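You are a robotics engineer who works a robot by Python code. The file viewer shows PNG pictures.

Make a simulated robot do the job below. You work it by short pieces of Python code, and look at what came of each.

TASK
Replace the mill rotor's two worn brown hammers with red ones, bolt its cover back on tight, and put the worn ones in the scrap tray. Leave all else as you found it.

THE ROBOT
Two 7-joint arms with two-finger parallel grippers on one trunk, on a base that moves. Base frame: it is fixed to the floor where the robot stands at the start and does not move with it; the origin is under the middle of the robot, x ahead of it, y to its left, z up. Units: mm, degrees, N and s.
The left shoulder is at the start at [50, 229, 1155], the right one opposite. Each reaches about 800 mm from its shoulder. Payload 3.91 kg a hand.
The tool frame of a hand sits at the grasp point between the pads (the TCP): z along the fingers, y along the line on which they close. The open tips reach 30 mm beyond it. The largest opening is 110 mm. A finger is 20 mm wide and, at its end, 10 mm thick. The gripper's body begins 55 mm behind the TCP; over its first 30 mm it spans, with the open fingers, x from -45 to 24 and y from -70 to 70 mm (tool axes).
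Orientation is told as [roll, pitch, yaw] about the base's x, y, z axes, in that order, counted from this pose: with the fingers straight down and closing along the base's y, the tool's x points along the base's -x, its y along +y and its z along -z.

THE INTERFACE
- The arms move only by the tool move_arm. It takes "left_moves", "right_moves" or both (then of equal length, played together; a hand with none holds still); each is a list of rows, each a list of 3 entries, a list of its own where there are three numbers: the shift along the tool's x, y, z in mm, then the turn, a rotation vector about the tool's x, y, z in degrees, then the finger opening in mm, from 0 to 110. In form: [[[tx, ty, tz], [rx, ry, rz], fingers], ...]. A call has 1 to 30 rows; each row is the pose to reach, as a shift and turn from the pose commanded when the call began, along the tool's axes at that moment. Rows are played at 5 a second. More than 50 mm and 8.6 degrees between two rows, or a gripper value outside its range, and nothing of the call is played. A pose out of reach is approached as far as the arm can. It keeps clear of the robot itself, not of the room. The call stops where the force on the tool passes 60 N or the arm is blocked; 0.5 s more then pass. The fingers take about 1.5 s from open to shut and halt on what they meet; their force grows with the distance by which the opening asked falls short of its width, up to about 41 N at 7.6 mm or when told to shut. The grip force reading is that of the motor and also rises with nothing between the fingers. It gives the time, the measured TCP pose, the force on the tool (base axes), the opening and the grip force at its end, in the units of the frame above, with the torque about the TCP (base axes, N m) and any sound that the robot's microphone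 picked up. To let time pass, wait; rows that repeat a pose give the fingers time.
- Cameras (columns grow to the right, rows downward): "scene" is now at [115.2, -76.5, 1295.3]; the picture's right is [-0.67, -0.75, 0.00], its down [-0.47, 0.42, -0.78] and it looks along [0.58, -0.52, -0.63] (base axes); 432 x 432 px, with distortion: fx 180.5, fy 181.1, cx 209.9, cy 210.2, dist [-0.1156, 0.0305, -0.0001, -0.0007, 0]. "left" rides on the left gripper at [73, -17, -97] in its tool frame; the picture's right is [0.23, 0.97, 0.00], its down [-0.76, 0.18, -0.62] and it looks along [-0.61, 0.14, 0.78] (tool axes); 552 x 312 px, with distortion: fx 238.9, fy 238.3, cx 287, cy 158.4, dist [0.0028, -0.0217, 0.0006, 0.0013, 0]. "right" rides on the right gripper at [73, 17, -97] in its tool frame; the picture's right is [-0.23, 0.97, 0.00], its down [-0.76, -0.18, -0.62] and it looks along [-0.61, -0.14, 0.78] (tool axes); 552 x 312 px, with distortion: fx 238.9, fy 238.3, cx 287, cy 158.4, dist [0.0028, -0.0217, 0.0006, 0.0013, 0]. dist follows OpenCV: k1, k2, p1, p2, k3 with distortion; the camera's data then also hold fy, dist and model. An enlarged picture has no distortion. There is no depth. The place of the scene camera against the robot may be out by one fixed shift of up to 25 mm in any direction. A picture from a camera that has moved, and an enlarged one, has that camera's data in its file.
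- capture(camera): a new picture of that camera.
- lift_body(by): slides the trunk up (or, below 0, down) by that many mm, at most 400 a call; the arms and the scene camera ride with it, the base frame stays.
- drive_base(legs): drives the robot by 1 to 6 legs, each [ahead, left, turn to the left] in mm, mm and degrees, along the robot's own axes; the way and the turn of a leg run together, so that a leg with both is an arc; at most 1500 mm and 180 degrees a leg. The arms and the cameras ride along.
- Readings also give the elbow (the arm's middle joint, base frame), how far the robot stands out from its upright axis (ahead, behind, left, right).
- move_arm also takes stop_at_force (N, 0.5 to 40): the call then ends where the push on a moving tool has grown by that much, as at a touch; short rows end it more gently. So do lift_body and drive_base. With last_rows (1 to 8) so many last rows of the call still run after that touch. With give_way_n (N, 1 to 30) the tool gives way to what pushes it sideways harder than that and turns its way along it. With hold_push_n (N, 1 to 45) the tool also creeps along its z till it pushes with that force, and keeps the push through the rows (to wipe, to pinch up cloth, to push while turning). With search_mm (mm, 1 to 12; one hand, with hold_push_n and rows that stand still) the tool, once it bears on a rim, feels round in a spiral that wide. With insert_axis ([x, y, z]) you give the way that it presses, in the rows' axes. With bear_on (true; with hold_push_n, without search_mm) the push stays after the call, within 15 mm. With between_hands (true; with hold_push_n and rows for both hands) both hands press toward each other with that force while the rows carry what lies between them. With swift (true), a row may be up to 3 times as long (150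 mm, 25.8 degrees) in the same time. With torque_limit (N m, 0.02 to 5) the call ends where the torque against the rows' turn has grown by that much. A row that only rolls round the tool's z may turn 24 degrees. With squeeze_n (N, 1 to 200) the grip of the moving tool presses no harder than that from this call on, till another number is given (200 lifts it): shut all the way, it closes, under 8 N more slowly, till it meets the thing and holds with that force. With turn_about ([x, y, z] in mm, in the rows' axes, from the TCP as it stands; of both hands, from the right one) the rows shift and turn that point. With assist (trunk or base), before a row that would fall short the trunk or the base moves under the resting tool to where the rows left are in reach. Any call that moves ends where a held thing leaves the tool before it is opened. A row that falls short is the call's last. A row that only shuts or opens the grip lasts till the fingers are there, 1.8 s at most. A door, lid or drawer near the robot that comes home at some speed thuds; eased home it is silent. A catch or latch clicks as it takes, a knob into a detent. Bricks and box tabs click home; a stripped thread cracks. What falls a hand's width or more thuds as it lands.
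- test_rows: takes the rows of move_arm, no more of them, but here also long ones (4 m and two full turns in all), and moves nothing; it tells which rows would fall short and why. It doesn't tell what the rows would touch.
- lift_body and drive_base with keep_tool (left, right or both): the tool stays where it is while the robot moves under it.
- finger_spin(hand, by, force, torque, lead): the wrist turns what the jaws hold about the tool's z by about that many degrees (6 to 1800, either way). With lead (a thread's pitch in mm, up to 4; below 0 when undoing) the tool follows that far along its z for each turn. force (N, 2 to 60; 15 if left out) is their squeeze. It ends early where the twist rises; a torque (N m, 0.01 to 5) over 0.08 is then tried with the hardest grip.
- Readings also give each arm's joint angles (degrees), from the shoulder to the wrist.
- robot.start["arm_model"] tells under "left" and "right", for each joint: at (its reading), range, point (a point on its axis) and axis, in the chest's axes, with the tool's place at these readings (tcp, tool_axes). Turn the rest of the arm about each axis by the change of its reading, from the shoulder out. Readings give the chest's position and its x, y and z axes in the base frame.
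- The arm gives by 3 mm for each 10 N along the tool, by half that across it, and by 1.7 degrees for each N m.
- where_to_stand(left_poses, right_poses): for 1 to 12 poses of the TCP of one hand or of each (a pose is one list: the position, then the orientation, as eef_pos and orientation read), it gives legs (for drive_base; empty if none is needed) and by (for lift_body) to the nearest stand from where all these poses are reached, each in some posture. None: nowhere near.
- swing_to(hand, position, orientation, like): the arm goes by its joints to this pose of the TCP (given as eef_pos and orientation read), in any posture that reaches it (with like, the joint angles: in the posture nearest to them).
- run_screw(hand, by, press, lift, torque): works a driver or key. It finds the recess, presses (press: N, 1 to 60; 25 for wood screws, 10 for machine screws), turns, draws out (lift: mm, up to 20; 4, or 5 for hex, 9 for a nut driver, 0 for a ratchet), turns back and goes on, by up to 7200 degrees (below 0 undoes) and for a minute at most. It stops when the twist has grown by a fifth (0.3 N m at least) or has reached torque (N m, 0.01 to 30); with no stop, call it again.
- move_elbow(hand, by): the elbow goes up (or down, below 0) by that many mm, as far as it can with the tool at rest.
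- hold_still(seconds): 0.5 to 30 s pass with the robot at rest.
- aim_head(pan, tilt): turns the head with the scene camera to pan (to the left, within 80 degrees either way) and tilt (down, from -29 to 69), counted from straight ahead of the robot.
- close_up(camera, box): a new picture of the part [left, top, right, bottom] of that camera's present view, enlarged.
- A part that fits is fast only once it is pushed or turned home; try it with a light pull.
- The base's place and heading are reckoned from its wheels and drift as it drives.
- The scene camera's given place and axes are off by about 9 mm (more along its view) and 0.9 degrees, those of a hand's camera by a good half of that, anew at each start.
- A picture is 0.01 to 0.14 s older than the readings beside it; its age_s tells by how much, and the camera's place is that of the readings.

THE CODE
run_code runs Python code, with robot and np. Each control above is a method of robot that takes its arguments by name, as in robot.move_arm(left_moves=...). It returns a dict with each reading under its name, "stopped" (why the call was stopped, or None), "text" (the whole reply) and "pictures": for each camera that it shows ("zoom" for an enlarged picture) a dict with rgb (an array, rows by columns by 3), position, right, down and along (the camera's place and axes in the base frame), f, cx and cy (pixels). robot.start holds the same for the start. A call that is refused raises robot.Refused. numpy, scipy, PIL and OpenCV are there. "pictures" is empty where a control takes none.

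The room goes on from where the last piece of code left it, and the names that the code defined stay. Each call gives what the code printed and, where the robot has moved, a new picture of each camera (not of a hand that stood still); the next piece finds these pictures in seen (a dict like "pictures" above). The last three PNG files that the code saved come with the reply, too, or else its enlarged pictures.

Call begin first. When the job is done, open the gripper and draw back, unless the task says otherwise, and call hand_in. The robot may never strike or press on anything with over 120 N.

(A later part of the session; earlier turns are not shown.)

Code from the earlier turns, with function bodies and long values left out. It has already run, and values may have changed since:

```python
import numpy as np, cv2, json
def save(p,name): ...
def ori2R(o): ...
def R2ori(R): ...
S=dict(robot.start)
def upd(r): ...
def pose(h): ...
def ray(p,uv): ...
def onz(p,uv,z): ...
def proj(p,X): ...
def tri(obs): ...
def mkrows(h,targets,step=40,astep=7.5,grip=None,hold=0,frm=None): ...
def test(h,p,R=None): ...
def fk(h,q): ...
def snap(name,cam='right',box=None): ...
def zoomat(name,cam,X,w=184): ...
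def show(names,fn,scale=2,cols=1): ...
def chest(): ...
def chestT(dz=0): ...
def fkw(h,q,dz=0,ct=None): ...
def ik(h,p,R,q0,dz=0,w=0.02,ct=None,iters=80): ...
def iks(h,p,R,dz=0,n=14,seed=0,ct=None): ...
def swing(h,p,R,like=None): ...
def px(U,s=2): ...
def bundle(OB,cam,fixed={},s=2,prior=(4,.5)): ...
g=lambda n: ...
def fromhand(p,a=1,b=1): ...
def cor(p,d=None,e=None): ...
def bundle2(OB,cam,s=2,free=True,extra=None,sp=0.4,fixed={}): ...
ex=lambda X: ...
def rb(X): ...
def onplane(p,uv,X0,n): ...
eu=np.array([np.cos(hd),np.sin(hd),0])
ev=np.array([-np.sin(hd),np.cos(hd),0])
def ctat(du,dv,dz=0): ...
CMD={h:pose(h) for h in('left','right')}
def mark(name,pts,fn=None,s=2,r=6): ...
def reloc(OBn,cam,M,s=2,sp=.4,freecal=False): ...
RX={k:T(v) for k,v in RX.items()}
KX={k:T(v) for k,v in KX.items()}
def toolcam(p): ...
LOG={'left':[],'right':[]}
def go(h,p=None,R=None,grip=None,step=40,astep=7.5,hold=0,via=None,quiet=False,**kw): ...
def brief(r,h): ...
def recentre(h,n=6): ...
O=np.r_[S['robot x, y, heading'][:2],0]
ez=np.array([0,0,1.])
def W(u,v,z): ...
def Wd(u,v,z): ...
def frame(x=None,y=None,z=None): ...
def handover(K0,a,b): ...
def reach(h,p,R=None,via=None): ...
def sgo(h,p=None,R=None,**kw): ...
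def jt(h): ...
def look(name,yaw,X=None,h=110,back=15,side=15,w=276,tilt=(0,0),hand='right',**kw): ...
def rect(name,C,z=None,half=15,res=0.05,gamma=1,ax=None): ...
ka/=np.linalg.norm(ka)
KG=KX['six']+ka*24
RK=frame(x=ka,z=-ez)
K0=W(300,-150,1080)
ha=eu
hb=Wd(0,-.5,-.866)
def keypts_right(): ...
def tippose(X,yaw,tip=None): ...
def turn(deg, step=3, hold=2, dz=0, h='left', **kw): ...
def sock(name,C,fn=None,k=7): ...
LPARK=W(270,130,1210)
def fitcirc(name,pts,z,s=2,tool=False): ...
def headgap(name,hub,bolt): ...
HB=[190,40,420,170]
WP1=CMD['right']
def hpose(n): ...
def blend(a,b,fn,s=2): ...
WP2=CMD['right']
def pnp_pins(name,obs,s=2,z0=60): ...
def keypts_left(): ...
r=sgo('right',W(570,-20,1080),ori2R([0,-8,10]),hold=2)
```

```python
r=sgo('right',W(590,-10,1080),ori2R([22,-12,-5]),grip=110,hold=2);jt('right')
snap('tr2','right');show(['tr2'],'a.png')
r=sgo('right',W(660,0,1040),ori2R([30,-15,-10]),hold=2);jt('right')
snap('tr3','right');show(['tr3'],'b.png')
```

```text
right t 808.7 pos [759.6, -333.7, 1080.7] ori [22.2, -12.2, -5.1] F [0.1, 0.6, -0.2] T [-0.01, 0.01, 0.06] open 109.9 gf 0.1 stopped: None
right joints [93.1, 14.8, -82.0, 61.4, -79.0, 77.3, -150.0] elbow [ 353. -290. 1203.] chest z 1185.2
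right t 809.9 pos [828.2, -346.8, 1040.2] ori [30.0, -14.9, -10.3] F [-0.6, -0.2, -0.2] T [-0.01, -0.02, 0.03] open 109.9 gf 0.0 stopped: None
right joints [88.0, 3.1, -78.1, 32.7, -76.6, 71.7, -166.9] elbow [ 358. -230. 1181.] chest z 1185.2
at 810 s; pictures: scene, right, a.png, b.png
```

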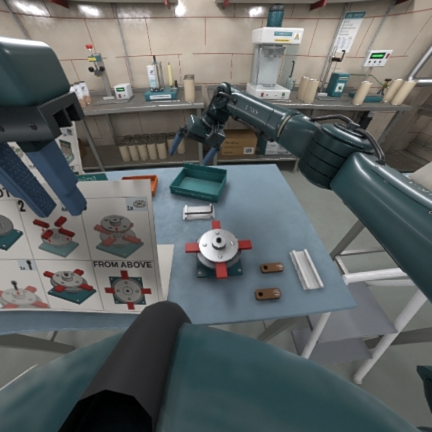

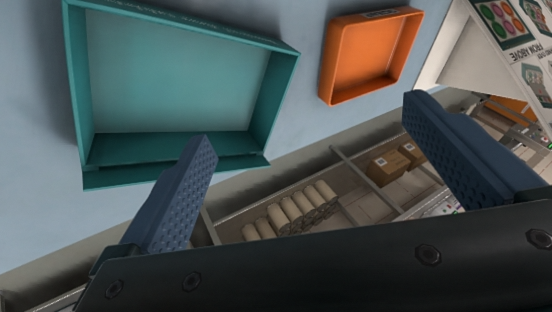

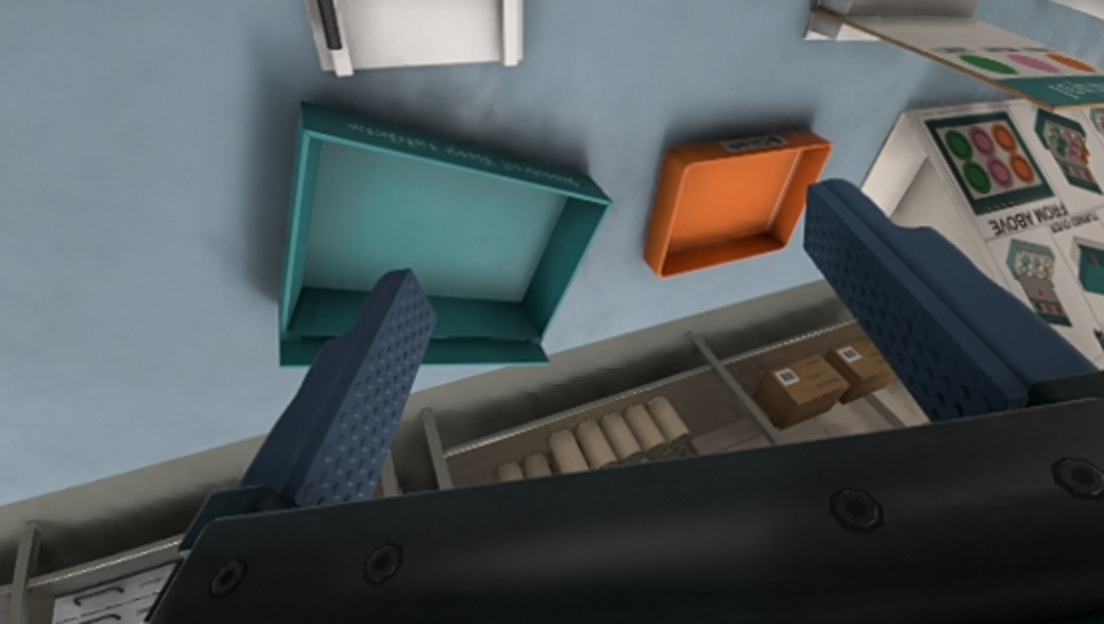

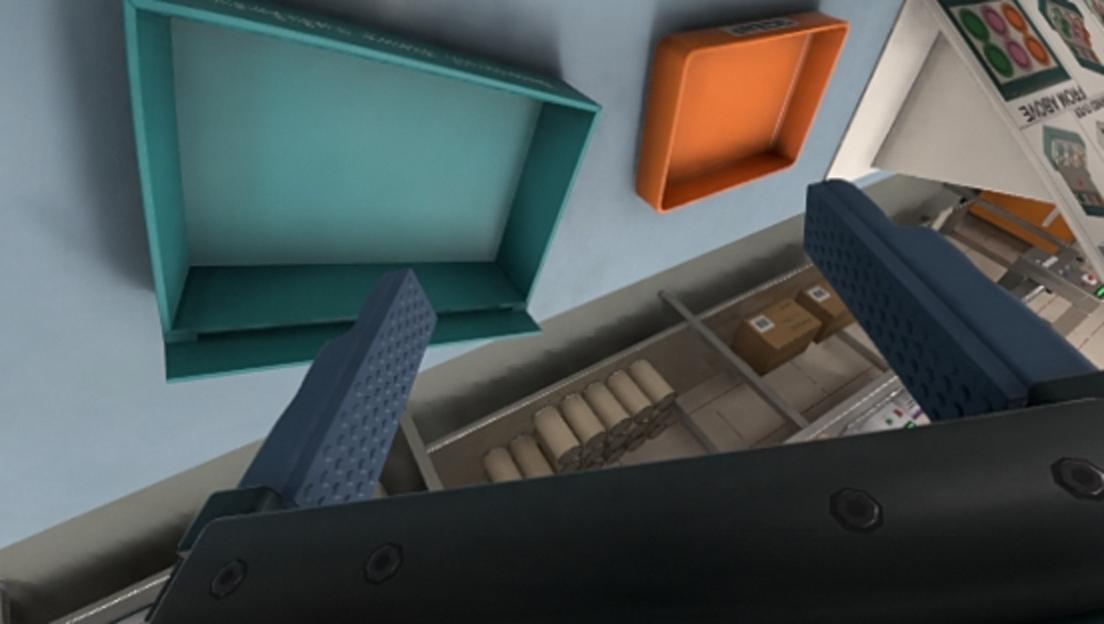

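```python
OT={'tr1':dict(FR=(712,349),gNL=(692,264),gFL=(577,380),gNR=(461,112),gFR=(359,286),b2=(1024,293)),
'tr2':dict(NR=(686,164),NL=(831,143),FR=(661,276),FL=(784,249),gNL=(611,203),gFL=(549,362),gNR=(305,130),gFR=(280,365),b2=(905,111)),
'tr3':dict(NR=(688,52),NL=(848,21),FR=(660,211),FL=(794,166),gNL=(600,107),gFL=(541,329),gFR=(166,381))}
d,TX,sol=bundle2(OT,'right',free=False,sp=.7)
for k,v in TX.items(): print(k,rb(v))
print('floor',rb(onz(cor('tr3'),px([(779,150),(665,180),(812,35)]),862)))
print('tube',rb(onz(cor('tr1'),px([(970,85)]),860)),rb(onz(cor('tr1'),px([(1068,148)]),960)))
print('card foot',rb(onz(cor('tr2'),px([(805,38),(815,10)]),862)))
c=cor('tr2');print('card top',rb(onplane(c,px([(1055,112)]),onz(c,px((815,10)),862),eu)))
```

```text
px rms 0.25278188806643437 cal [0. 0. 0. 0. 0. 0.] sd [3.5 3.5 3.5 0.5 0.5 0.5] pt sd [ 7.06  4.12 18.95] chi2 8.88740095410004
FL [772.19 303.89 890.23]
FR [770.34 161.53 888.35]
NL [663.82 302.44 890.07]
NR [664.12 160.12 888.4 ]
b2 [645.63 383.91 886.8 ]
gFL [793.16  40.74 927.27]
gFR [ 732.58 -127.33  922.89]
gNL [678.43  94.87 898.32]
gNR [603.1  -75.31 913.59]
floor [[774.28 317.56 862.  ]
 [766.08 185.87 862.  ]
 [680.65 308.11 862.  ]]
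tube [528.02 221.79 860.  ] [524.11 201.   960.  ]
card foot [[591.75 264.49 862.  ]
 [573.58 264.7  862.  ]]
card top [ 573.63  237.71 1043.21]
at 810 s; pictures: none, as the robot has not moved
```

```python
r=sgo('right',W(520,-120,1080),ori2R([0,0,-19]),grip=60)
r=sgo('right',W(400,-280,1060),ori2R([0,0,-60]),hold=1);jt('right')
snap('leg1','right')
O0,eu0,ev0=O.copy(),eu.copy(),ev.copy()
def tiltpose(tip,az,th):
    d=np.cos(np.radians(az))*eu0+np.sin(np.radians(az))*ev0
    z=-ez*np.cos(np.radians(th))+d*np.sin(np.radians(th));x=d*np.cos(np.radians(th))+ez*np.sin(np.radians(th))
    return np.array(tip)-30*z,frame(x=x,z=z)
def stand(du,dv,turn_,cz):
    a=np.radians(-18.8+turn_);return W(du,dv,cz),np.array([[np.cos(a),-np.sin(a),0],[np.sin(a),np.cos(a),0],[0,0,1]])
edge=np.array([W(247,75,862)+(W(396,70,1129)-W(247,75,862))*t for t in np.linspace(0,1,12)]+[W(396,70+v,1129) for v in range(0,400,25)])
def clear(h,q,ct):
    p,R,pts,ax=fkw(h,q,ct=ct);segs=np.vstack([np.linspace(pts[1],pts[3],10),np.linspace(pts[3],pts[5],10),np.linspace(pts[5],p,6)])
    return np.linalg.norm(segs[:,None]-edge[None],axis=2).min()
for du,dv,tn in((20,-60,30),(20,-100,45),(20,-60,45),(0,-100,60),(30,-80,55)):
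  for th in (25,35):
    ct=stand(du,dv,tn,1130);out=[]
    for tip in (W(697,200,867),W(738,200,867)):
        p,R=tiltpose(tip,60,th);q,e,m,el=ik('right',p,R,[90,10,-90,50,-85,80,-10],ct=ct)
        out.append((round(e,1),int(q[3]),round(m),round(clear('right',q,ct))))
    print(du,dv,tn,th,out)
r=upd(robot.aim_head(pan=-35,tilt=55));snap('legs','scene');show(['legs'],'a.png');show(['leg1'],'b.png')
```

```text
right t 811.4 pos [655.9, -416.5, 1079.3] ori [0.1, -0.5, -19.1] F [0.6, -0.9, -0.7] T [0.07, 0.03, 0.03] open 69.4 gf 0.1 stopped: None
right t 813.5 pos [490.5, -528.6, 1058.3] ori [0.3, -0.1, -60.0] F [0.4, -0.4, -0.5] T [0.01, 0.02, 0.0] open 59.8 gf 0.1 stopped: None
right joints [102.9, 64.8, -93.5, 116.0, -81.6, 94.6, -87.8] elbow [ 193. -501. 1217.] chest z 1188.2
20 -60 30 25 [(np.float64(0.0), 35, 33, 173), (np.float64(23.9), 23, 21, 165)]
20 -60 30 35 [(np.float64(0.0), 52, 43, 203), (np.float64(0.0), 30, 28, 191)]
20 -100 45 25 [(np.float64(0.0), 55, 54, 210), (np.float64(0.0), 37, 36, 205)]
20 -100 45 35 [(np.float64(0.0), 67, 59, 224), (np.float64(0.0), 53, 51, 235)]
20 -60 45 25 [(np.float64(0.0), 65, 55, 215), (np.float64(0.0), 50, 49, 219)]
20 -60 45 35 [(np.float64(0.0), 75, 58, 225), (np.float64(0.0), 62, 61, 238)]
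0 -100 60 25 [(np.float64(0.0), 70, 55, 220), (np.float64(0.0), 57, 55, 219)]
0 -100 60 35 [(np.float64(0.0), 79, 58, 226), (np.float64(0.0), 67, 65, 241)]
30 -80 55 25 [(np.float64(0.0), 77, 54, 231), (np.float64(0.0), 65, 55, 229)]
30 -80 55 35 [(np.float64(0.0), 85, 54, 234), (np.float64(0.0), 74, 60, 246)]
at 815 s; pictures: scene, right, a.png, b.png
```

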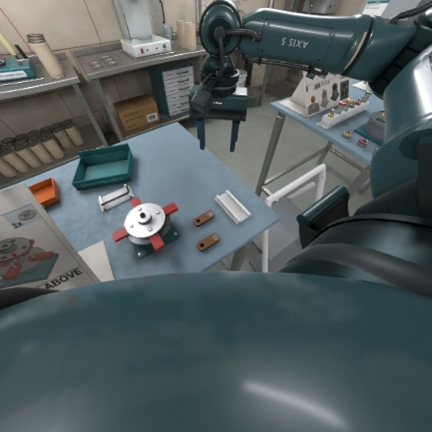

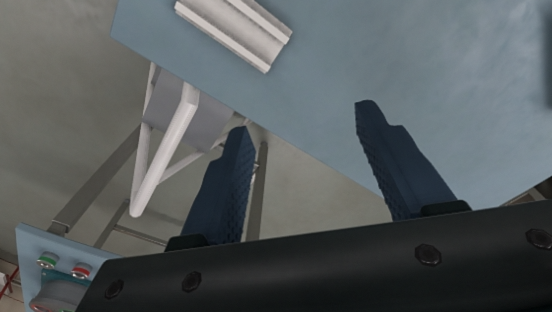

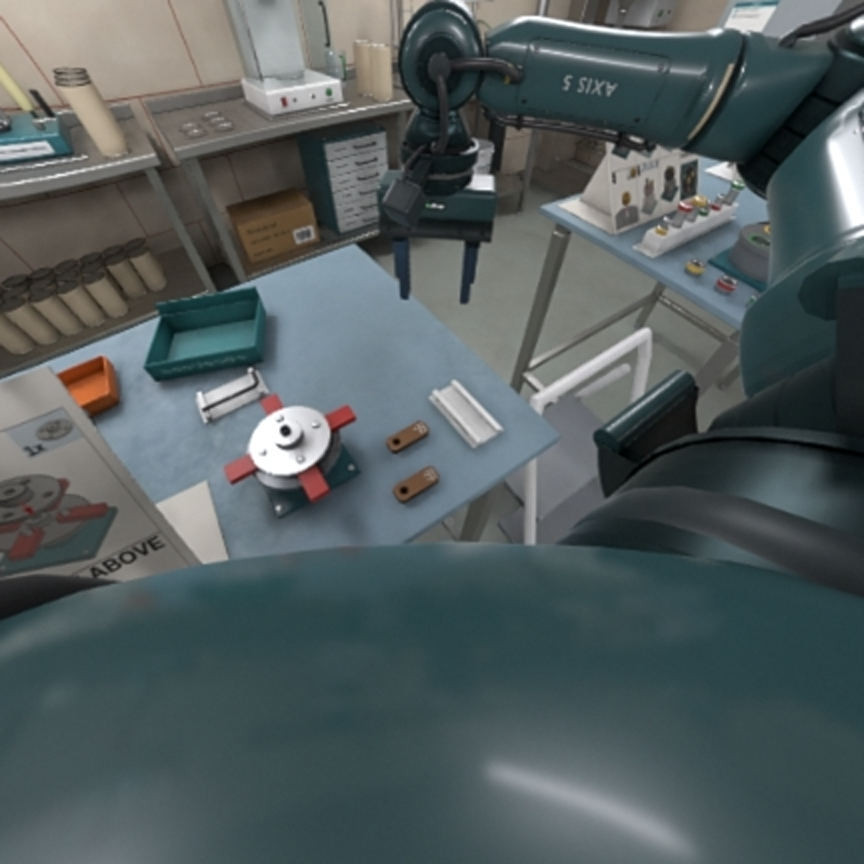

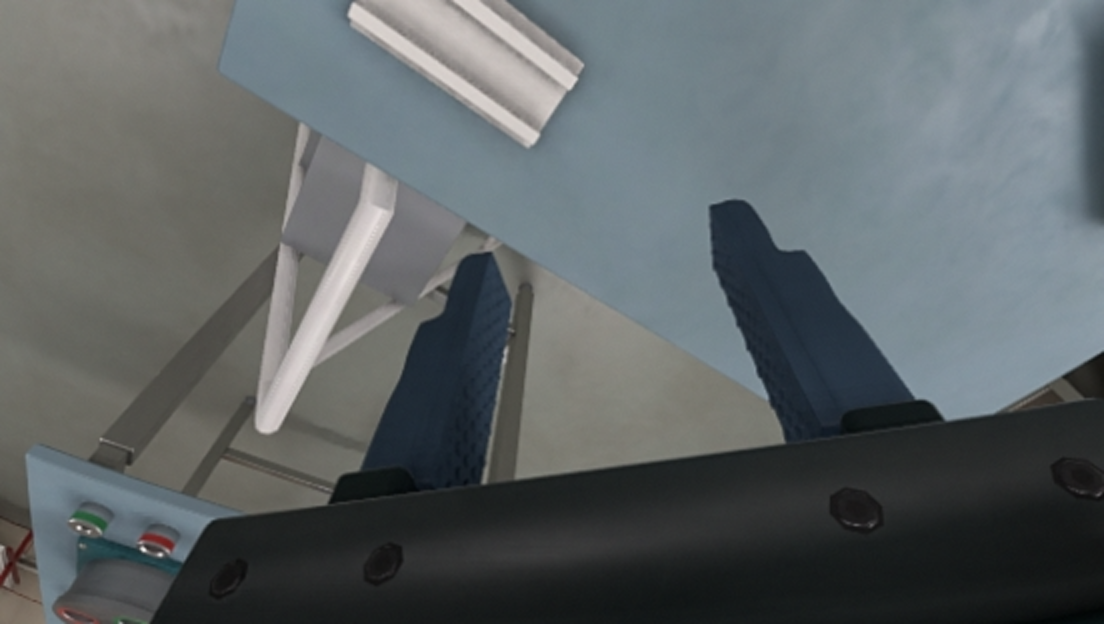

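```python
for du,dv,tn in((0,0,35),(0,0,45),(0,-30,45),(0,-30,55)):
  for cz in (1130,1170):
    ct=stand(du,dv,tn,cz);out=[]
    for tip in (W(697,205,867),W(738,205,867),W(738,205,930)):
        p,R=tiltpose(tip,60,25);q,e,m,el=ik('right',p,R,[90,10,-90,50,-85,80,-10],ct=ct)
        out.append((round(e,1),int(q[3]),round(m),round(clear('right',q,ct))))
    print(du,dv,tn,cz,out)
r=upd(robot.aim_head(pan=-10,tilt=50))
def azof(R): return np.degrees(np.arctan2(R[:,0]@ev0,R[:,0]@eu0))
tipW=np.r_[(WP1[0]+WP1[1][:,0]*-3)[:2],865];az=azof(WP1[1]);print(az)
p,R=tiltpose(tipW,az,25)
r=sgo('right',p+[0,0,110],R,grip=36,hold=1);jt('right')
r=sgo('right',p+[0,0,30],R,step=20,hold=2);jt('right');recentre('right',3)
snap('w0','right',HB);mark('w0',[np.r_[(WP1[0]+WP1[1][:,0]*19.5)[:2],867.5]],'a.png');
```

```text
0 0 35 1130 [(np.float64(0.0), 55, 53, 183), (np.float64(0.0), 34, 32, 163), (np.float64(0.0), 36, 35, 164)]
0 0 35 1170 [(np.float64(0.0), 52, 50, 176), (np.float64(0.0), 29, 27, 148), (np.float64(0.0), 35, 34, 162)]
0 0 45 1130 [(np.float64(0.0), 70, 55, 202), (np.float64(0.0), 55, 54, 187), (np.float64(0.0), 57, 48, 188)]
0 0 45 1170 [(np.float64(0.0), 67, 59, 197), (np.float64(0.0), 52, 51, 182), (np.float64(0.0), 56, 52, 188)]
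0 -30 45 1130 [(np.float64(0.0), 64, 55, 202), (np.float64(0.0), 48, 47, 194), (np.float64(0.0), 50, 48, 195)]
0 -30 45 1170 [(np.float64(0.0), 62, 59, 197), (np.float64(0.0), 45, 44, 186), (np.float64(0.0), 49, 48, 195)]
0 -30 55 1130 [(np.float64(0.0), 76, 55, 205), (np.float64(0.0), 64, 55, 193), (np.float64(0.0), 65, 48, 194)]
0 -30 55 1170 [(np.float64(0.0), 74, 60, 203), (np.float64(0.0), 61, 60, 190), (np.float64(0.0), 64, 53, 195)]
89.15396487225954
right t 818.3 pos [404.0, -397.5, 1001.6] ori [-0.1, 25.3, -109.9] F [0.1, 0.2, 1.3] T [0.01, -0.01, 0.0] open 35.5 gf 0.1 stopped: None
right joints [90.7, 78.6, -94.7, 143.8, -82.1, 64.6, -26.6] elbow [ 134. -530. 1185.] chest z 1188.2
right t 819.6 pos [404.3, -397.9, 921.8] ori [0.5, 25.2, -109.7] F [-1.0, 0.4, 0.3] T [-0.02, 0.04, -0.02] open 35.5 gf 0.0 stopped: None
right joints [84.7, 75.9, -108.0, 140.6, -98.0, 53.5, -26.9] elbow [ 141. -527. 1168.] chest z 1184.6
offset right [-0.62 -0.8  -0.89  0.14 -0.27 -0.16] from 3 sd [0.86 0.61 0.58 0.12 0.2  0.11]
at 820 s; pictures: scene, right, a.png
```

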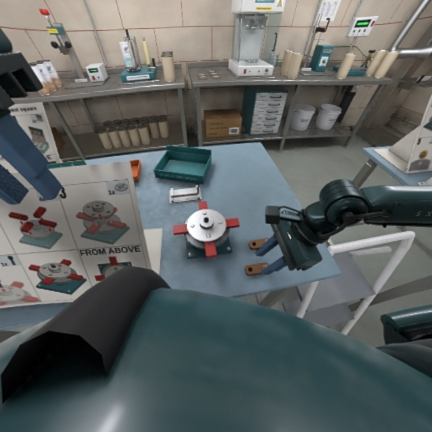

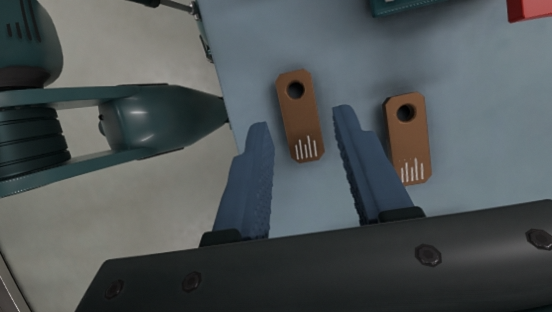

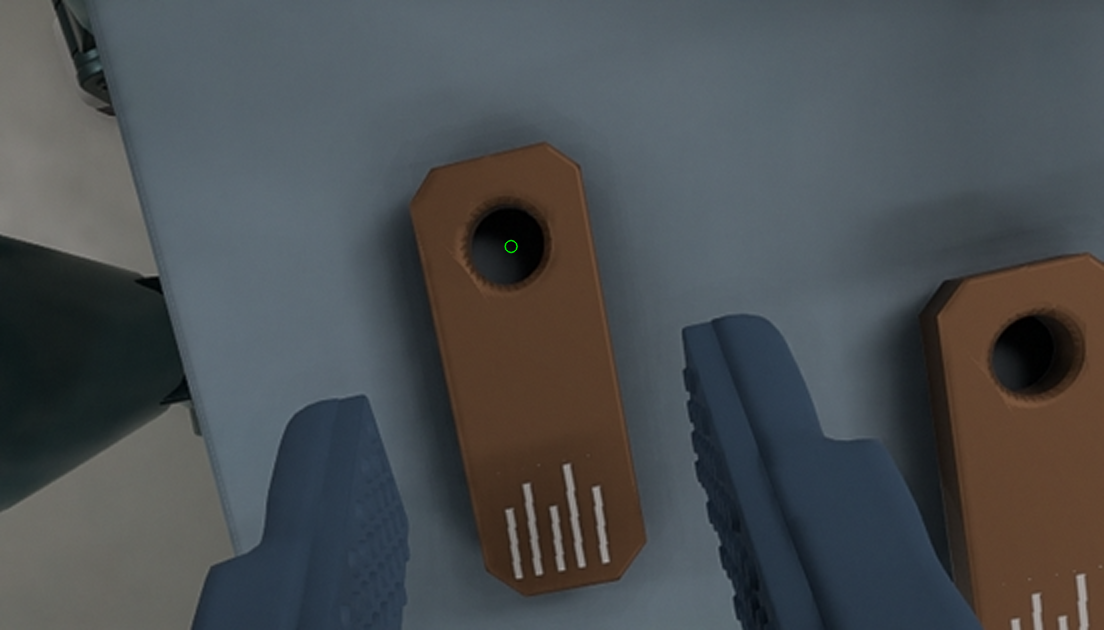

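```python
def pickworn(p,R):
    r=sgo('right',p+[0,0,8],R,step=8)
    r=sgo('right',p-[0,0,6],R,step=1,stop_at_force=3);assert r['stopped']=='touch'
    r=sgo('right',CMD['right'][0]+[0,0,0.8],R,hold=1)
    r=go('right',grip=0,hold=2,squeeze_n=200);assert 22<r['right_opening']<25
    z=CMD['right'][0][2]
    r=sgo('right',CMD['right'][0]+[0,0,25],R,step=5,hold=1)
    snap('wh','right',HB)
    r=sgo('right',CMD['right'][0]+[0,0,70],R,step=20)
    r=sgo('right',W(470,-200,1030),R,step=25,hold=1);jt('right')
    snap('wh2','right',HB);show(['wh','wh2'],'a.png',scale=1.2,cols=2)
    return z
ZP=pickworn(p,R);print(ZP)
```

```text
right t 820.6 pos [404.1, -396.1, 900.8] ori [-0.1, 24.9, -109.8] F [-0.4, 0.0, 0.2] T [-0.04, -0.01, 0.0] open 35.5 gf 0.0 stopped: None
right t 823.3 pos [403.6, -396.4, 891.3] ori [-0.1, 24.9, -109.8] F [0.0, -0.3, 1.3] T [-0.01, -0.02, -0.01] open 35.5 gf 0.1 stopped: touch
right t 823.9 pos [405.2, -395.6, 893.3] ori [-0.1, 24.9, -109.8] F [0.3, 1.3, 0.3] T [-0.02, 0.04, -0.01] open 35.5 gf 0.1 stopped: None
right t 825.1 pos [405.2, -395.6, 893.4] ori [-0.1, 24.9, -109.7] F [0.3, -0.6, 0.0] T [0.03, -0.03, -0.02] open 23.2 gf 41.6 stopped: None
right t 826.5 pos [403.7, -396.7, 918.7] ori [-0.1, 24.9, -109.8] F [1.3, 1.1, -0.7] T [-0.01, 0.03, -0.01] open 23.2 gf 41.3 stopped: None
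right t 827.6 pos [403.2, -397.7, 988.6] ori [-0.1, 24.8, -109.7] F [-0.2, -0.6, -0.2] T [-0.04, 0.01, 0.01] open 23.2 gf 41.1 stopped: None
right t 830.0 pos [586.0, -473.4, 1030.9] ori [-0.1, 24.9, -109.7] F [0.1, -0.5, -1.7] T [-0.01, 0.05, -0.01] open 23.2 gf 40.4 stopped: None
right joints [92.2, 55.3, -89.6, 99.9, -70.4, 74.6, -46.8] elbow [ 241. -476. 1194.] chest z 1184.6
892.0999999999999
at 830 s; pictures: scene, right, a.png
```

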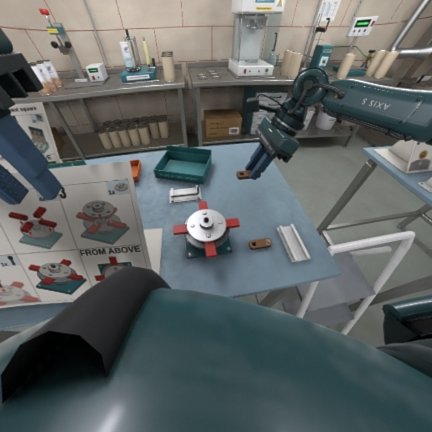

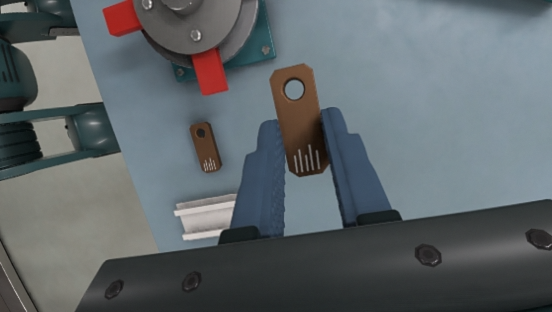

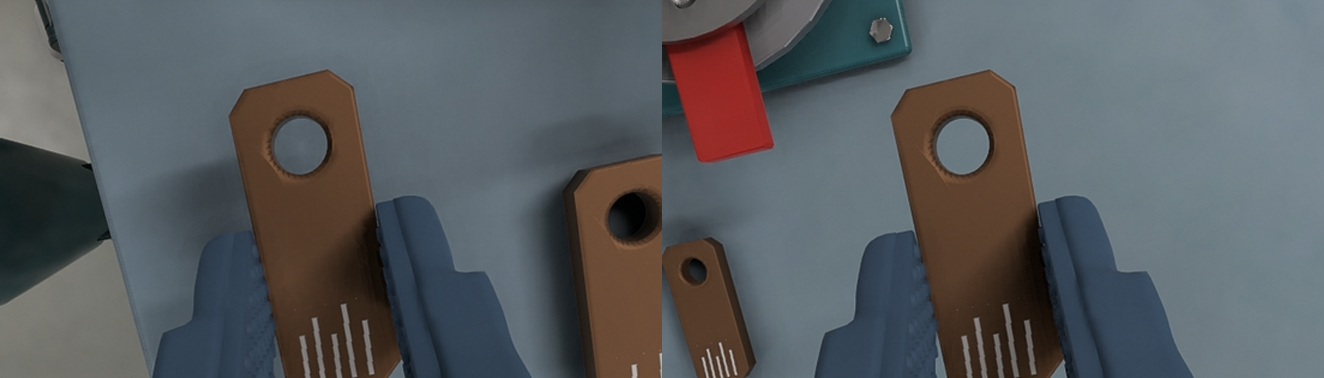

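```python
p,R=tiltpose(W(520,-170,1020),75,25)
r=sgo('right',p,R,hold=1)
def rot(deg):
    r=upd(robot.drive_base(legs=[[0,0,deg]],keep_tool='right'));brief(r,'right');print(r['robot x, y, heading'],rb(r['chest position']));jt('right')
    for h in CMD: CMD[h]=pose(h);LOG[h]=[]
    return r
def rb(X):
    X=np.array(X)-O0;return np.stack([X@eu0,X@ev0,X[...,2]],-1)
r=rot(40)
r=upd(robot.aim_head(pan=-25,tilt=42))
```

```text
right t 830.8 pos [635.9, -471.0, 1046.1] ori [0.3, 24.8, -123.8] F [-1.2, 0.0, -1.3] T [-0.01, 0.02, 0.0] open 23.2 gf 41.1 stopped: None
right t 837.0 pos [641.4, -461.9, 1046.7] ori [0.0, 25.1, -122.6] F [1.1, 0.2, -1.6] T [-0.03, 0.04, 0.0] open 23.2 gf 41.1 stopped: None
[204.6, -134.0, 22.2] [  -0.53   -0.6  1180.6 ]
right joints [102.3, 118.4, -89.5, 121.4, -75.8, 81.3, -31.8] elbow [ 278. -436. 1153.] chest z 1180.6
at 838 s; pictures: scene, right, left
```

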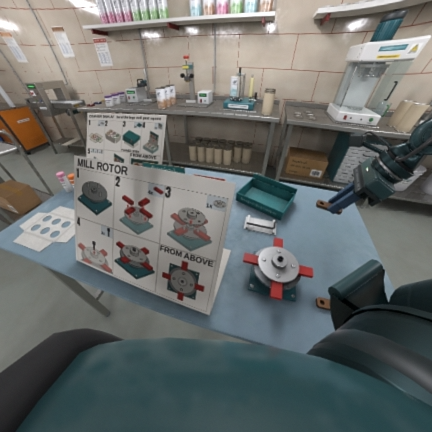

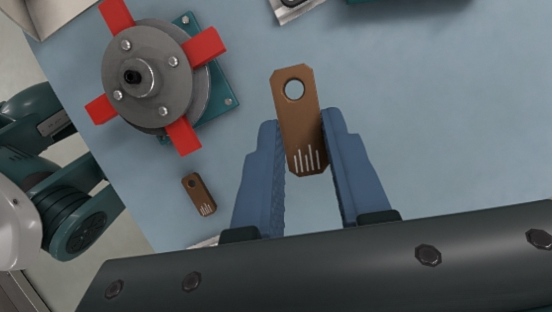

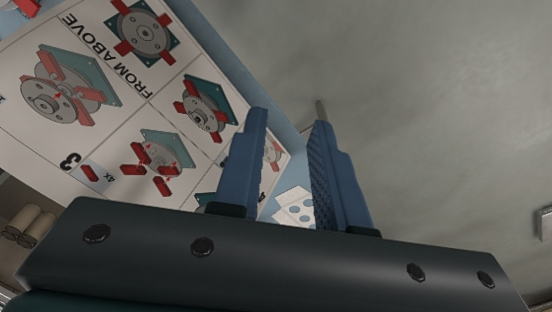

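```python
snap('rl');mark('rl',list(RX.values()),'b.png')
p1,R1=tiltpose(W(640,-30,1010),65,25);p2,R2=tiltpose(W(715,190,975),62,25)
print(reach('right',p2,R2,via=[(p1,R1)]))
r=sgo('right',p1,R1,step=30,hold=1);jt('right')
print('clear',clear('right',S['right_joint angles'],chestT()))
r=sgo('right',p2,R2,step=20,hold=2);jt('right')
print('clear',clear('right',S['right_joint angles'],chestT()))
snap('tr4');mark('tr4',[TX[k] for k in('NR','NL','FR','FL','gNL','gFL')],'a.png');
```

```text
(True, 'every row is in reach')
right t 839.9 pos [792.2, -378.5, 1037.9] ori [-0.1, 25.1, -133.5] F [0.3, -0.3, -0.7] T [0.01, 0.03, -0.03] open 23.2 gf 40.8 stopped: None
right joints [95.0, 86.9, -89.8, 101.7, -84.4, 70.5, -10.0] elbow [ 420. -353. 1183.] chest z 1180.6
clear 266.5208693614573
right t 842.8 pos [932.1, -192.1, 1000.8] ori [0.0, 25.4, -136.8] F [0.4, 0.0, -0.9] T [0.0, 0.02, 0.0] open 23.2 gf 41.0 stopped: None
right joints [88.6, 44.5, -88.8, 62.5, -89.5, 64.4, -3.4] elbow [ 499. -140. 1174.] chest z 1180.6
clear 209.29775009089377
at 843 s; pictures: scene, right, b.png, a.png
```

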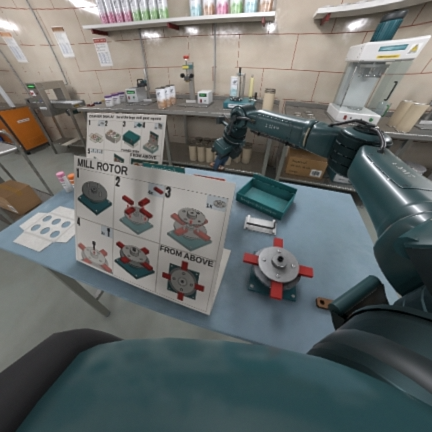

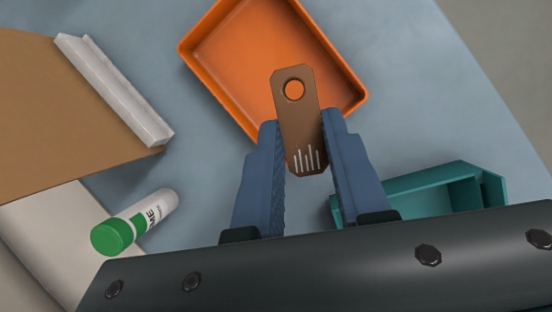

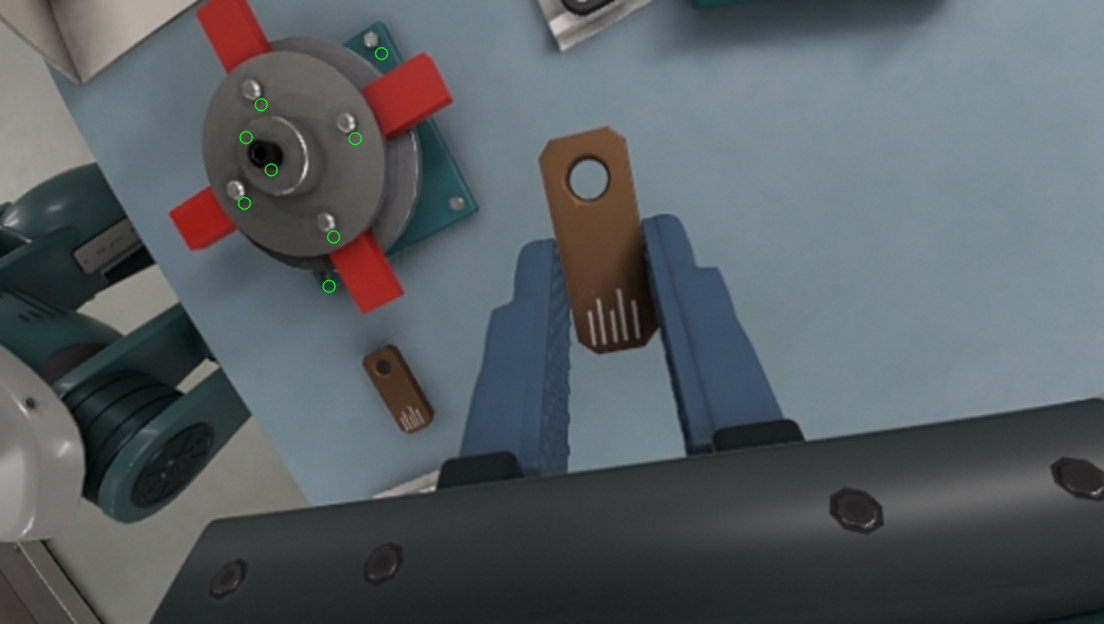

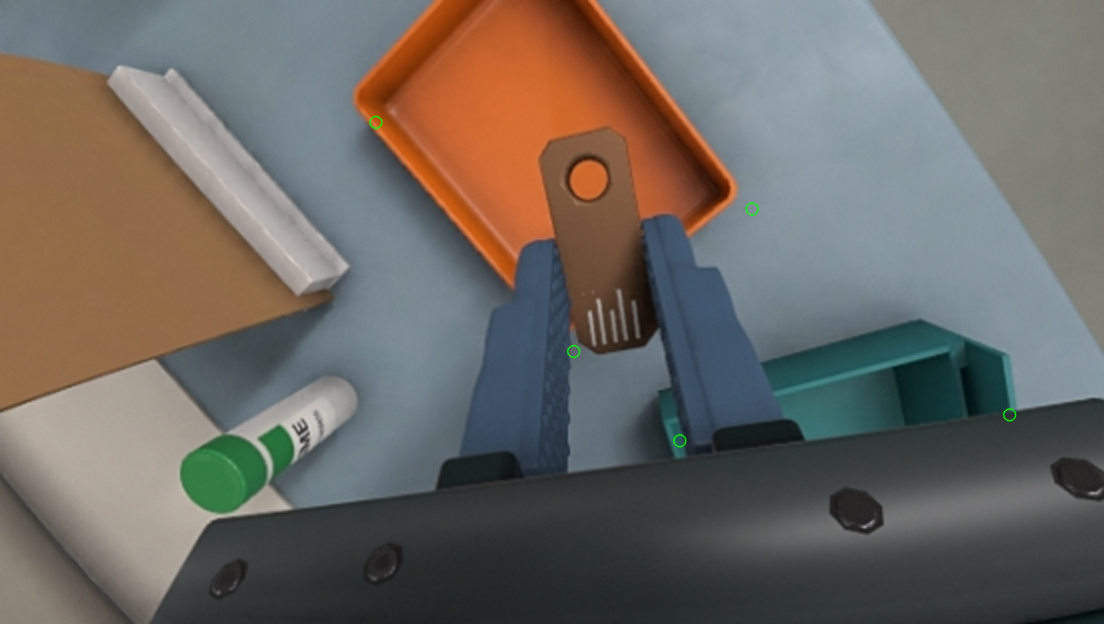

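```python
c=cor('tr4')
print('rim',rb(onz(c,px([(355,98),(737,187),(514,288),(432,0),(597,0),(690,236)]),889)))
print('floor',rb(onz(c,px([(388,112),(712,190)]),862)))
print('box',rb(onz(c,px([(659,392),(961,339)]),905)))
```

```text
rim [[664.07 315.6  889.  ]
 [771.14 171.9  889.  ]
 [662.62 201.59 889.  ]
 [719.46 319.87 889.  ]
 [772.48 271.08 889.  ]
 [742.46 167.76 889.  ]]
floor [[664.9  312.92 862.  ]
 [766.08 175.44 862.  ]]
box [[687.64 121.84 905.  ]
 [802.37  63.21 905.  ]]
at 843 s; pictures: none, as the robot has not moved
```

```python
def putworn(u,v,az=62):
    p,R=tiltpose(W(u,v,867.5),az,25)
    r=sgo('right',p+[0,0,70],R,step=15,hold=1)
    r=sgo('right',p+[0,0,12],R,step=4,stop_at_force=3,hold=1);jt('right')
    assert not r['stopped']
    r=sgo('right',p-[0,0,8],R,step=1,stop_at_force=3)
    snap('pt1');print('height over table',CMD['right'][0][2]-ZP)
    assert r['stopped']=='touch' and CMD['right'][0][2]-ZP<7
    r=go('right',grip=30,hold=3)
    r=sgo('right',CMD['right'][0]+[0,0,25],R,step=4)
    r=sgo('right',CMD['right'][0]+[0,0,75],R,step=15,hold=1)
    snap('pt2');show(['pt1'],'a.png');show(['pt2'],'b.png')
putworn(709,267)
```

```text
right t 844.3 pos [951.6, -118.3, 964.2] ori [0.0, 25.3, -136.8] F [-0.4, -0.1, -1.5] T [0.0, 0.03, -0.04] open 23.2 gf 40.9 stopped: None
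right t 847.6 pos [951.9, -116.8, 907.0] ori [-0.1, 25.4, -136.8] F [0.3, -0.9, -0.4] T [-0.02, 0.06, -0.02] open 23.2 gf 41.4 stopped: None
right joints [79.5, 26.5, -88.7, 40.5, -89.9, 55.5, -8.2] elbow [ 479.  -48. 1127.] chest z 1180.6
right t 850.6 pos [952.6, -117.4, 896.0] ori [0.0, 25.3, -136.8] F [-0.5, -0.7, 0.2] T [-0.02, 0.0, 0.04] open 23.2 gf 41.1 stopped: touch
height over table 3.900000000000091
right t 851.5 pos [952.6, -117.3, 896.0] ori [0.0, 25.3, -136.8] F [-0.4, -0.5, 0.6] T [0.01, -0.02, 0.01] open 30.0 gf 0.1 stopped: None
right t 853.2 pos [952.7, -117.0, 921.0] ori [0.0, 25.3, -136.8] F [-0.4, 0.0, 0.1] T [-0.01, 0.0, -0.01] open 30.0 gf 0.0 stopped: None
right t 854.6 pos [952.2, -117.3, 997.2] ori [0.0, 25.3, -136.8] F [0.2, 0.2, 0.1] T [-0.01, -0.01, 0.02] open 30.0 gf 0.0 stopped: None
at 855 s; pictures: scene, right, a.png, b.png
```

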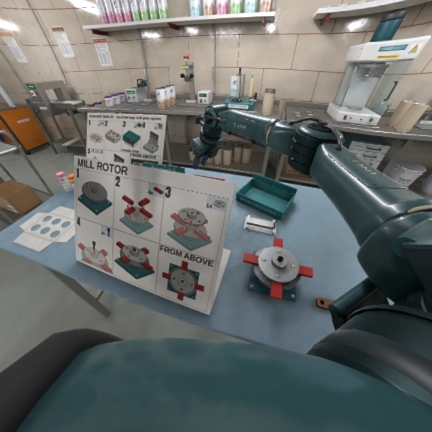

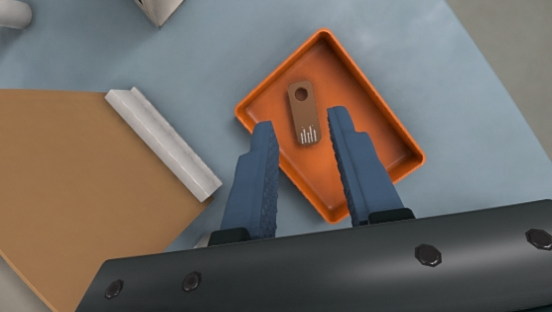

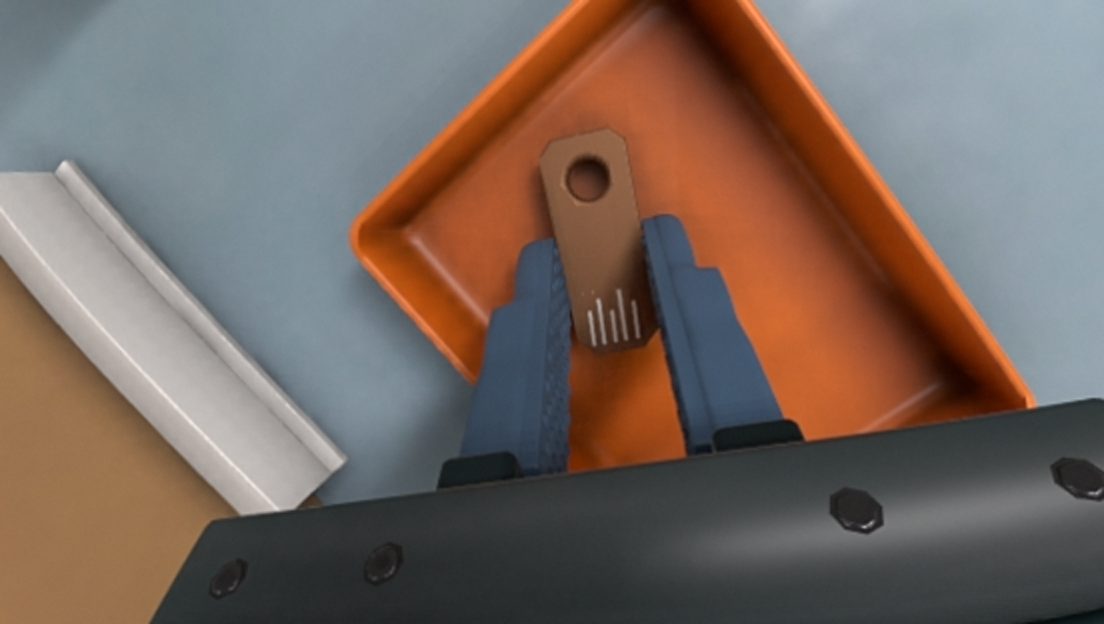

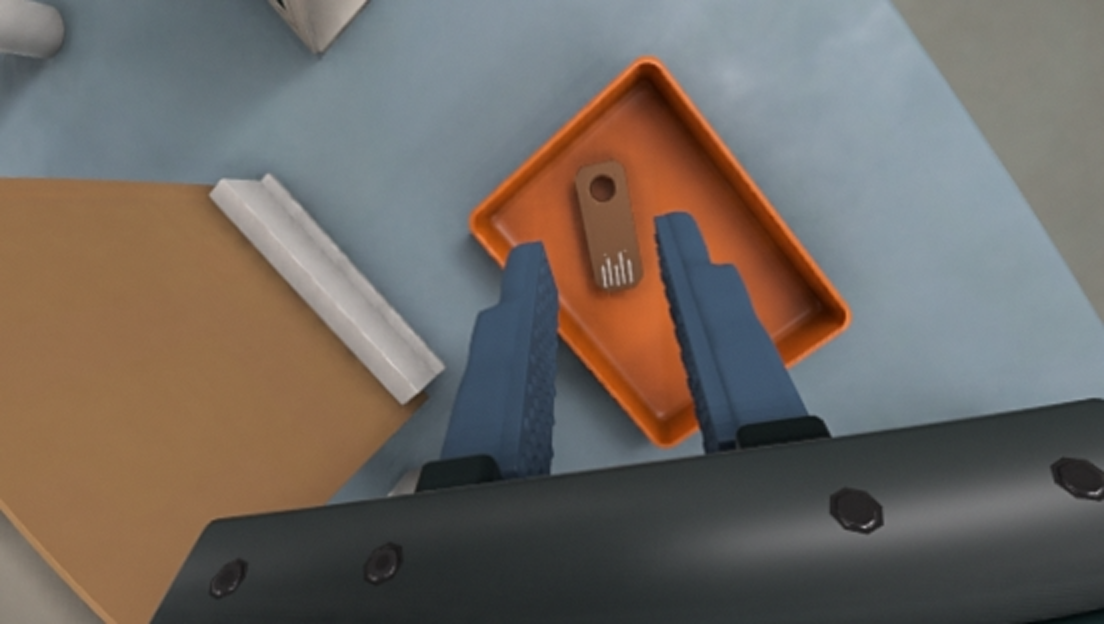

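```python
r=sgo('right',p2,R2,step=25)
r=sgo('right',p1,R1,step=25);jt('right')
p,R=tiltpose(W(530,-150,1020),75,25)
r=sgo('right',p,R,step=30,grip=36,hold=1);jt('right')
r=rot(-40)
r=upd(robot.aim_head(pan=-10,tilt=50))
tipW=np.r_[(WP2[0]+WP2[1][:,0]*-3)[:2],865];az=azof(WP2[1]);print(az)
p,R=tiltpose(tipW,az,25)
r=sgo('right',p+[0,0,120],R,hold=1);jt('right')
r=sgo('right',p+[0,0,45],R,step=20,hold=2);jt('right');recentre('right',2)
snap('w0','right',HB);mark('w0',[np.r_[(WP2[0]+WP2[1][:,0]*20.3)[:2],867.5]],'a.png');
```

```text
right t 855.9 pos [931.3, -191.5, 1002.8] ori [0.0, 25.3, -136.7] F [0.1, 0.7, 0.8] T [-0.04, -0.02, 0.02] open 30.0 gf 0.1 stopped: None
right t 858.3 pos [790.4, -377.1, 1039.4] ori [0.3, 24.9, -133.8] F [0.6, 0.3, -0.1] T [0.03, 0.01, 0.02] open 30.0 gf 0.0 stopped: None
right joints [88.1, 87.2, -82.5, 102.6, -85.3, 70.7, -9.0] elbow [ 417. -350. 1182.] chest z 1180.6
right t 860.1 pos [650.1, -457.0, 1048.3] ori [0.2, 25.1, -123.8] F [0.8, 0.3, 0.1] T [0.02, -0.02, 0.03] open 35.8 gf 0.0 stopped: None
right joints [92.3, 117.0, -82.5, 121.1, -73.7, 76.7, -30.2] elbow [ 282. -439. 1174.] chest z 1175.7
right t 866.1 pos [646.2, -462.2, 1048.9] ori [-0.2, 25.0, -125.0] F [0.0, -0.7, -0.1] T [0.02, -0.03, -0.01] open 35.8 gf 0.1 stopped: None
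[204.3, -134.6, -18.4] [   0.48   -0.47 1175.8 ]
right joints [87.7, 46.7, -78.7, 91.4, -79.0, 77.8, -29.5] elbow [ 277. -441. 1168.] chest z 1175.8
89.15396487225954
right t 868.9 pos [454.9, -447.2, 1009.8] ori [0.2, 24.9, -109.4] F [-0.3, -0.1, 0.4] T [-0.01, 0.0, 0.0] open 35.8 gf 0.1 stopped: None
right joints [78.5, 76.1, -75.8, 129.9, -75.5, 73.9, -37.3] elbow [ 145. -524. 1162.] chest z 1175.8
right t 870.2 pos [454.3, -446.1, 933.9] ori [0.1, 24.9, -109.5] F [0.2, -0.3, 0.7] T [0.0, 0.0, -0.01] open 35.8 gf 0.1 stopped: None
right joints [68.9, 75.2, -81.4, 128.3, -85.8, 64.2, -40.2] elbow [ 145. -526. 1139.] chest z 1175.8
offset right [-1.44  0.02 -2.84 -0.14 -0.09  0.13] from 2 sd [0.3  0.55 0.45 0.02 0.04 0.03]
at 870 s; pictures: scene, right, left, a.png
```

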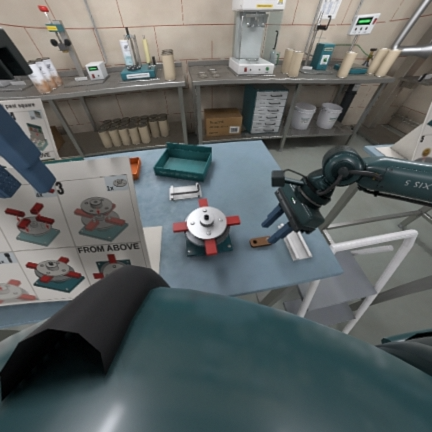

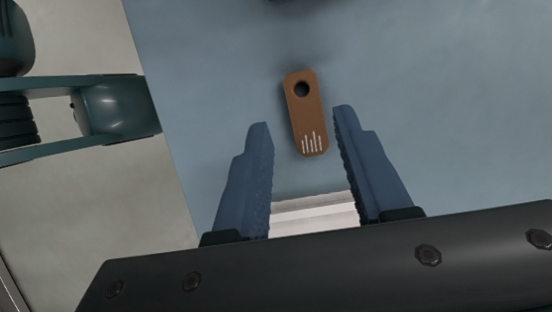

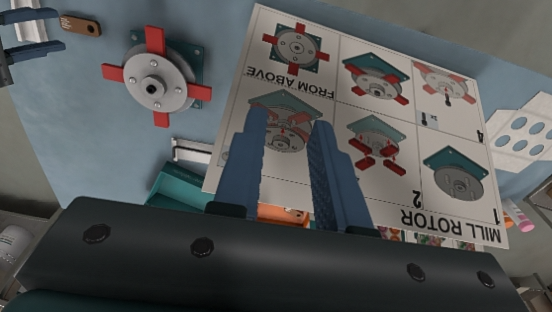

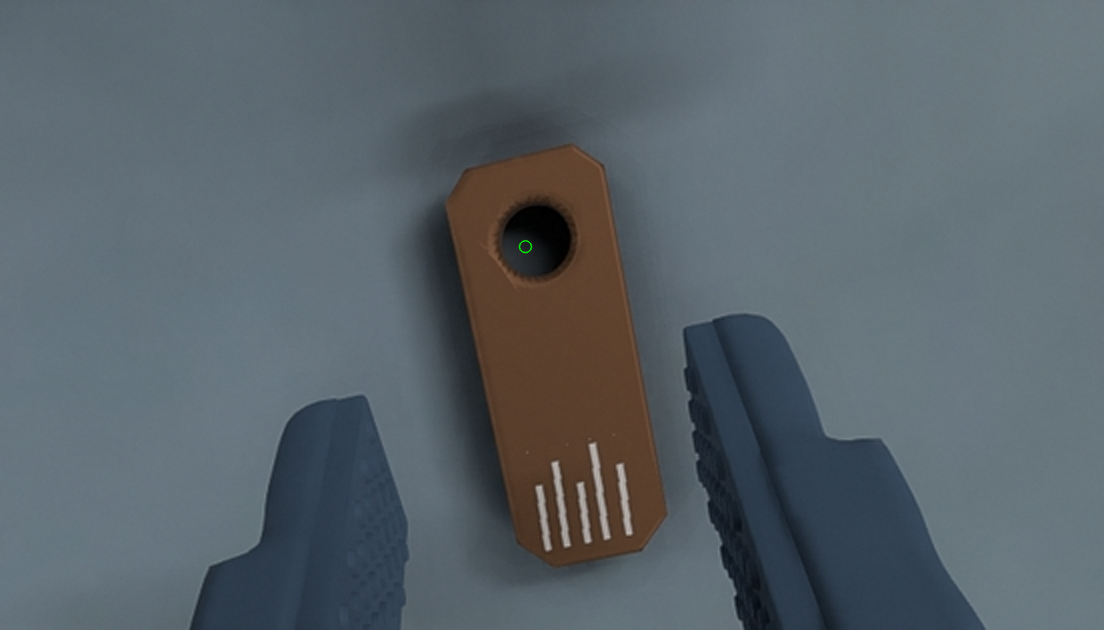

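```python
hole=onz(cor('w0'),px((536,240)),867.5);dd=hole-np.r_[(WP2[0]+WP2[1][:,0]*20.3)[:2],867.5];print(dd);assert np.linalg.norm(dd)<5
p=p+dd
r=sgo('right',p+[0,0,25],R,step=10)
ZP=pickworn(p,R)
p,R=tiltpose(W(520,-170,1020),75,25)
r=sgo('right',p,R,hold=1)
r=rot(40)
r=upd(robot.aim_head(pan=-25,tilt=42))
r=sgo('right',p1,R1,step=30,hold=1);jt('right')
r=sgo('right',p2,R2,step=20,hold=2);jt('right');recentre('right',2)
snap('tr5');show(['tr5'],'b.png');blend('tr5','tr4','c.png')
```

```text
[ 1.89 -0.12  0.  ]
right t 871.0 pos [458.7, -445.9, 918.2] ori [-0.3, 25.4, -109.7] F [0.0, 0.9, -1.0] T [0.01, 0.03, 0.01] open 35.8 gf 0.1 stopped: None
right t 872.0 pos [459.0, -445.7, 902.9] ori [-0.3, 25.4, -109.6] F [0.2, 0.4, -0.1] T [-0.03, -0.01, 0.01] open 35.8 gf 0.0 stopped: None
right t 875.0 pos [458.0, -446.9, 891.0] ori [-0.3, 25.4, -109.6] F [0.3, 0.5, -0.6] T [-0.01, -0.01, 0.01] open 35.8 gf 0.0 stopped: touch
right t 875.5 pos [457.8, -447.3, 891.7] ori [-0.4, 25.4, -109.5] F [0.5, 0.5, 0.0] T [-0.01, -0.01, 0.0] open 35.8 gf 0.1 stopped: None
right t 876.7 pos [457.8, -447.3, 891.9] ori [-0.3, 25.3, -109.7] F [0.1, -0.2, 0.2] T [0.04, 0.0, -0.01] open 23.0 gf 41.3 stopped: None
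right t 878.0 pos [459.5, -447.4, 917.9] ori [-0.3, 25.2, -109.7] F [-0.2, -0.2, -0.3] T [0.01, 0.02, 0.0] open 23.0 gf 40.5 stopped: None
right t 879.2 pos [458.4, -447.8, 988.6] ori [-0.2, 25.3, -109.6] F [-0.3, 0.9, -1.7] T [-0.03, 0.02, -0.02] open 23.0 gf 40.5 stopped: None
right t 881.0 pos [585.5, -473.2, 1031.0] ori [-0.2, 25.4, -109.6] F [0.3, 0.1, -1.1] T [-0.04, 0.01, -0.01] open 23.0 gf 41.2 stopped: None
right joints [81.8, 55.3, -74.3, 99.8, -75.0, 81.8, -45.2] elbow [ 246. -471. 1156.] chest z 1176.0
right t 881.8 pos [636.5, -473.3, 1047.3] ori [-0.1, 25.2, -123.9] F [0.1, -1.1, -0.7] T [0.02, -0.01, -0.04] open 23.0 gf 41.2 stopped: None
right t 888.0 pos [642.1, -465.4, 1046.9] ori [-0.5, 25.1, -122.9] F [0.6, 0.7, -1.0] T [-0.03, -0.01, 0.0] open 23.0 gf 40.9 stopped: None
[202.9, -132.3, 22.2] [   0.32   -0.95 1180.8 ]
right joints [86.6, 119.8, -80.3, 120.7, -70.6, 74.3, -34.9] elbow [ 269. -441. 1194.] chest z 1180.8
right t 891.0 pos [791.2, -376.7, 1037.2] ori [0.1, 25.1, -133.8] F [0.2, 0.5, -1.1] T [-0.04, 0.03, -0.02] open 23.0 gf 41.4 stopped: None
right joints [80.2, 87.6, -74.5, 102.5, -85.3, 70.8, -9.4] elbow [ 416. -349. 1179.] chest z 1180.8
right t 894.0 pos [932.0, -194.4, 1002.1] ori [0.3, 25.1, -136.5] F [-0.4, 0.0, -0.6] T [-0.01, 0.01, 0.01] open 23.0 gf 41.3 stopped: None
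right joints [81.9, 44.1, -75.4, 62.6, -97.9, 70.1, -3.9] elbow [ 498. -140. 1151.] chest z 1180.8
offset right [-0.43 -1.03 -0.04 -0.06 -0.2   0.07] from 2 sd [0.32 1.13 0.05 0.07 0.06 0.11]
at 894 s; pictures: scene, right, left, a.png, b.png, c.png
```

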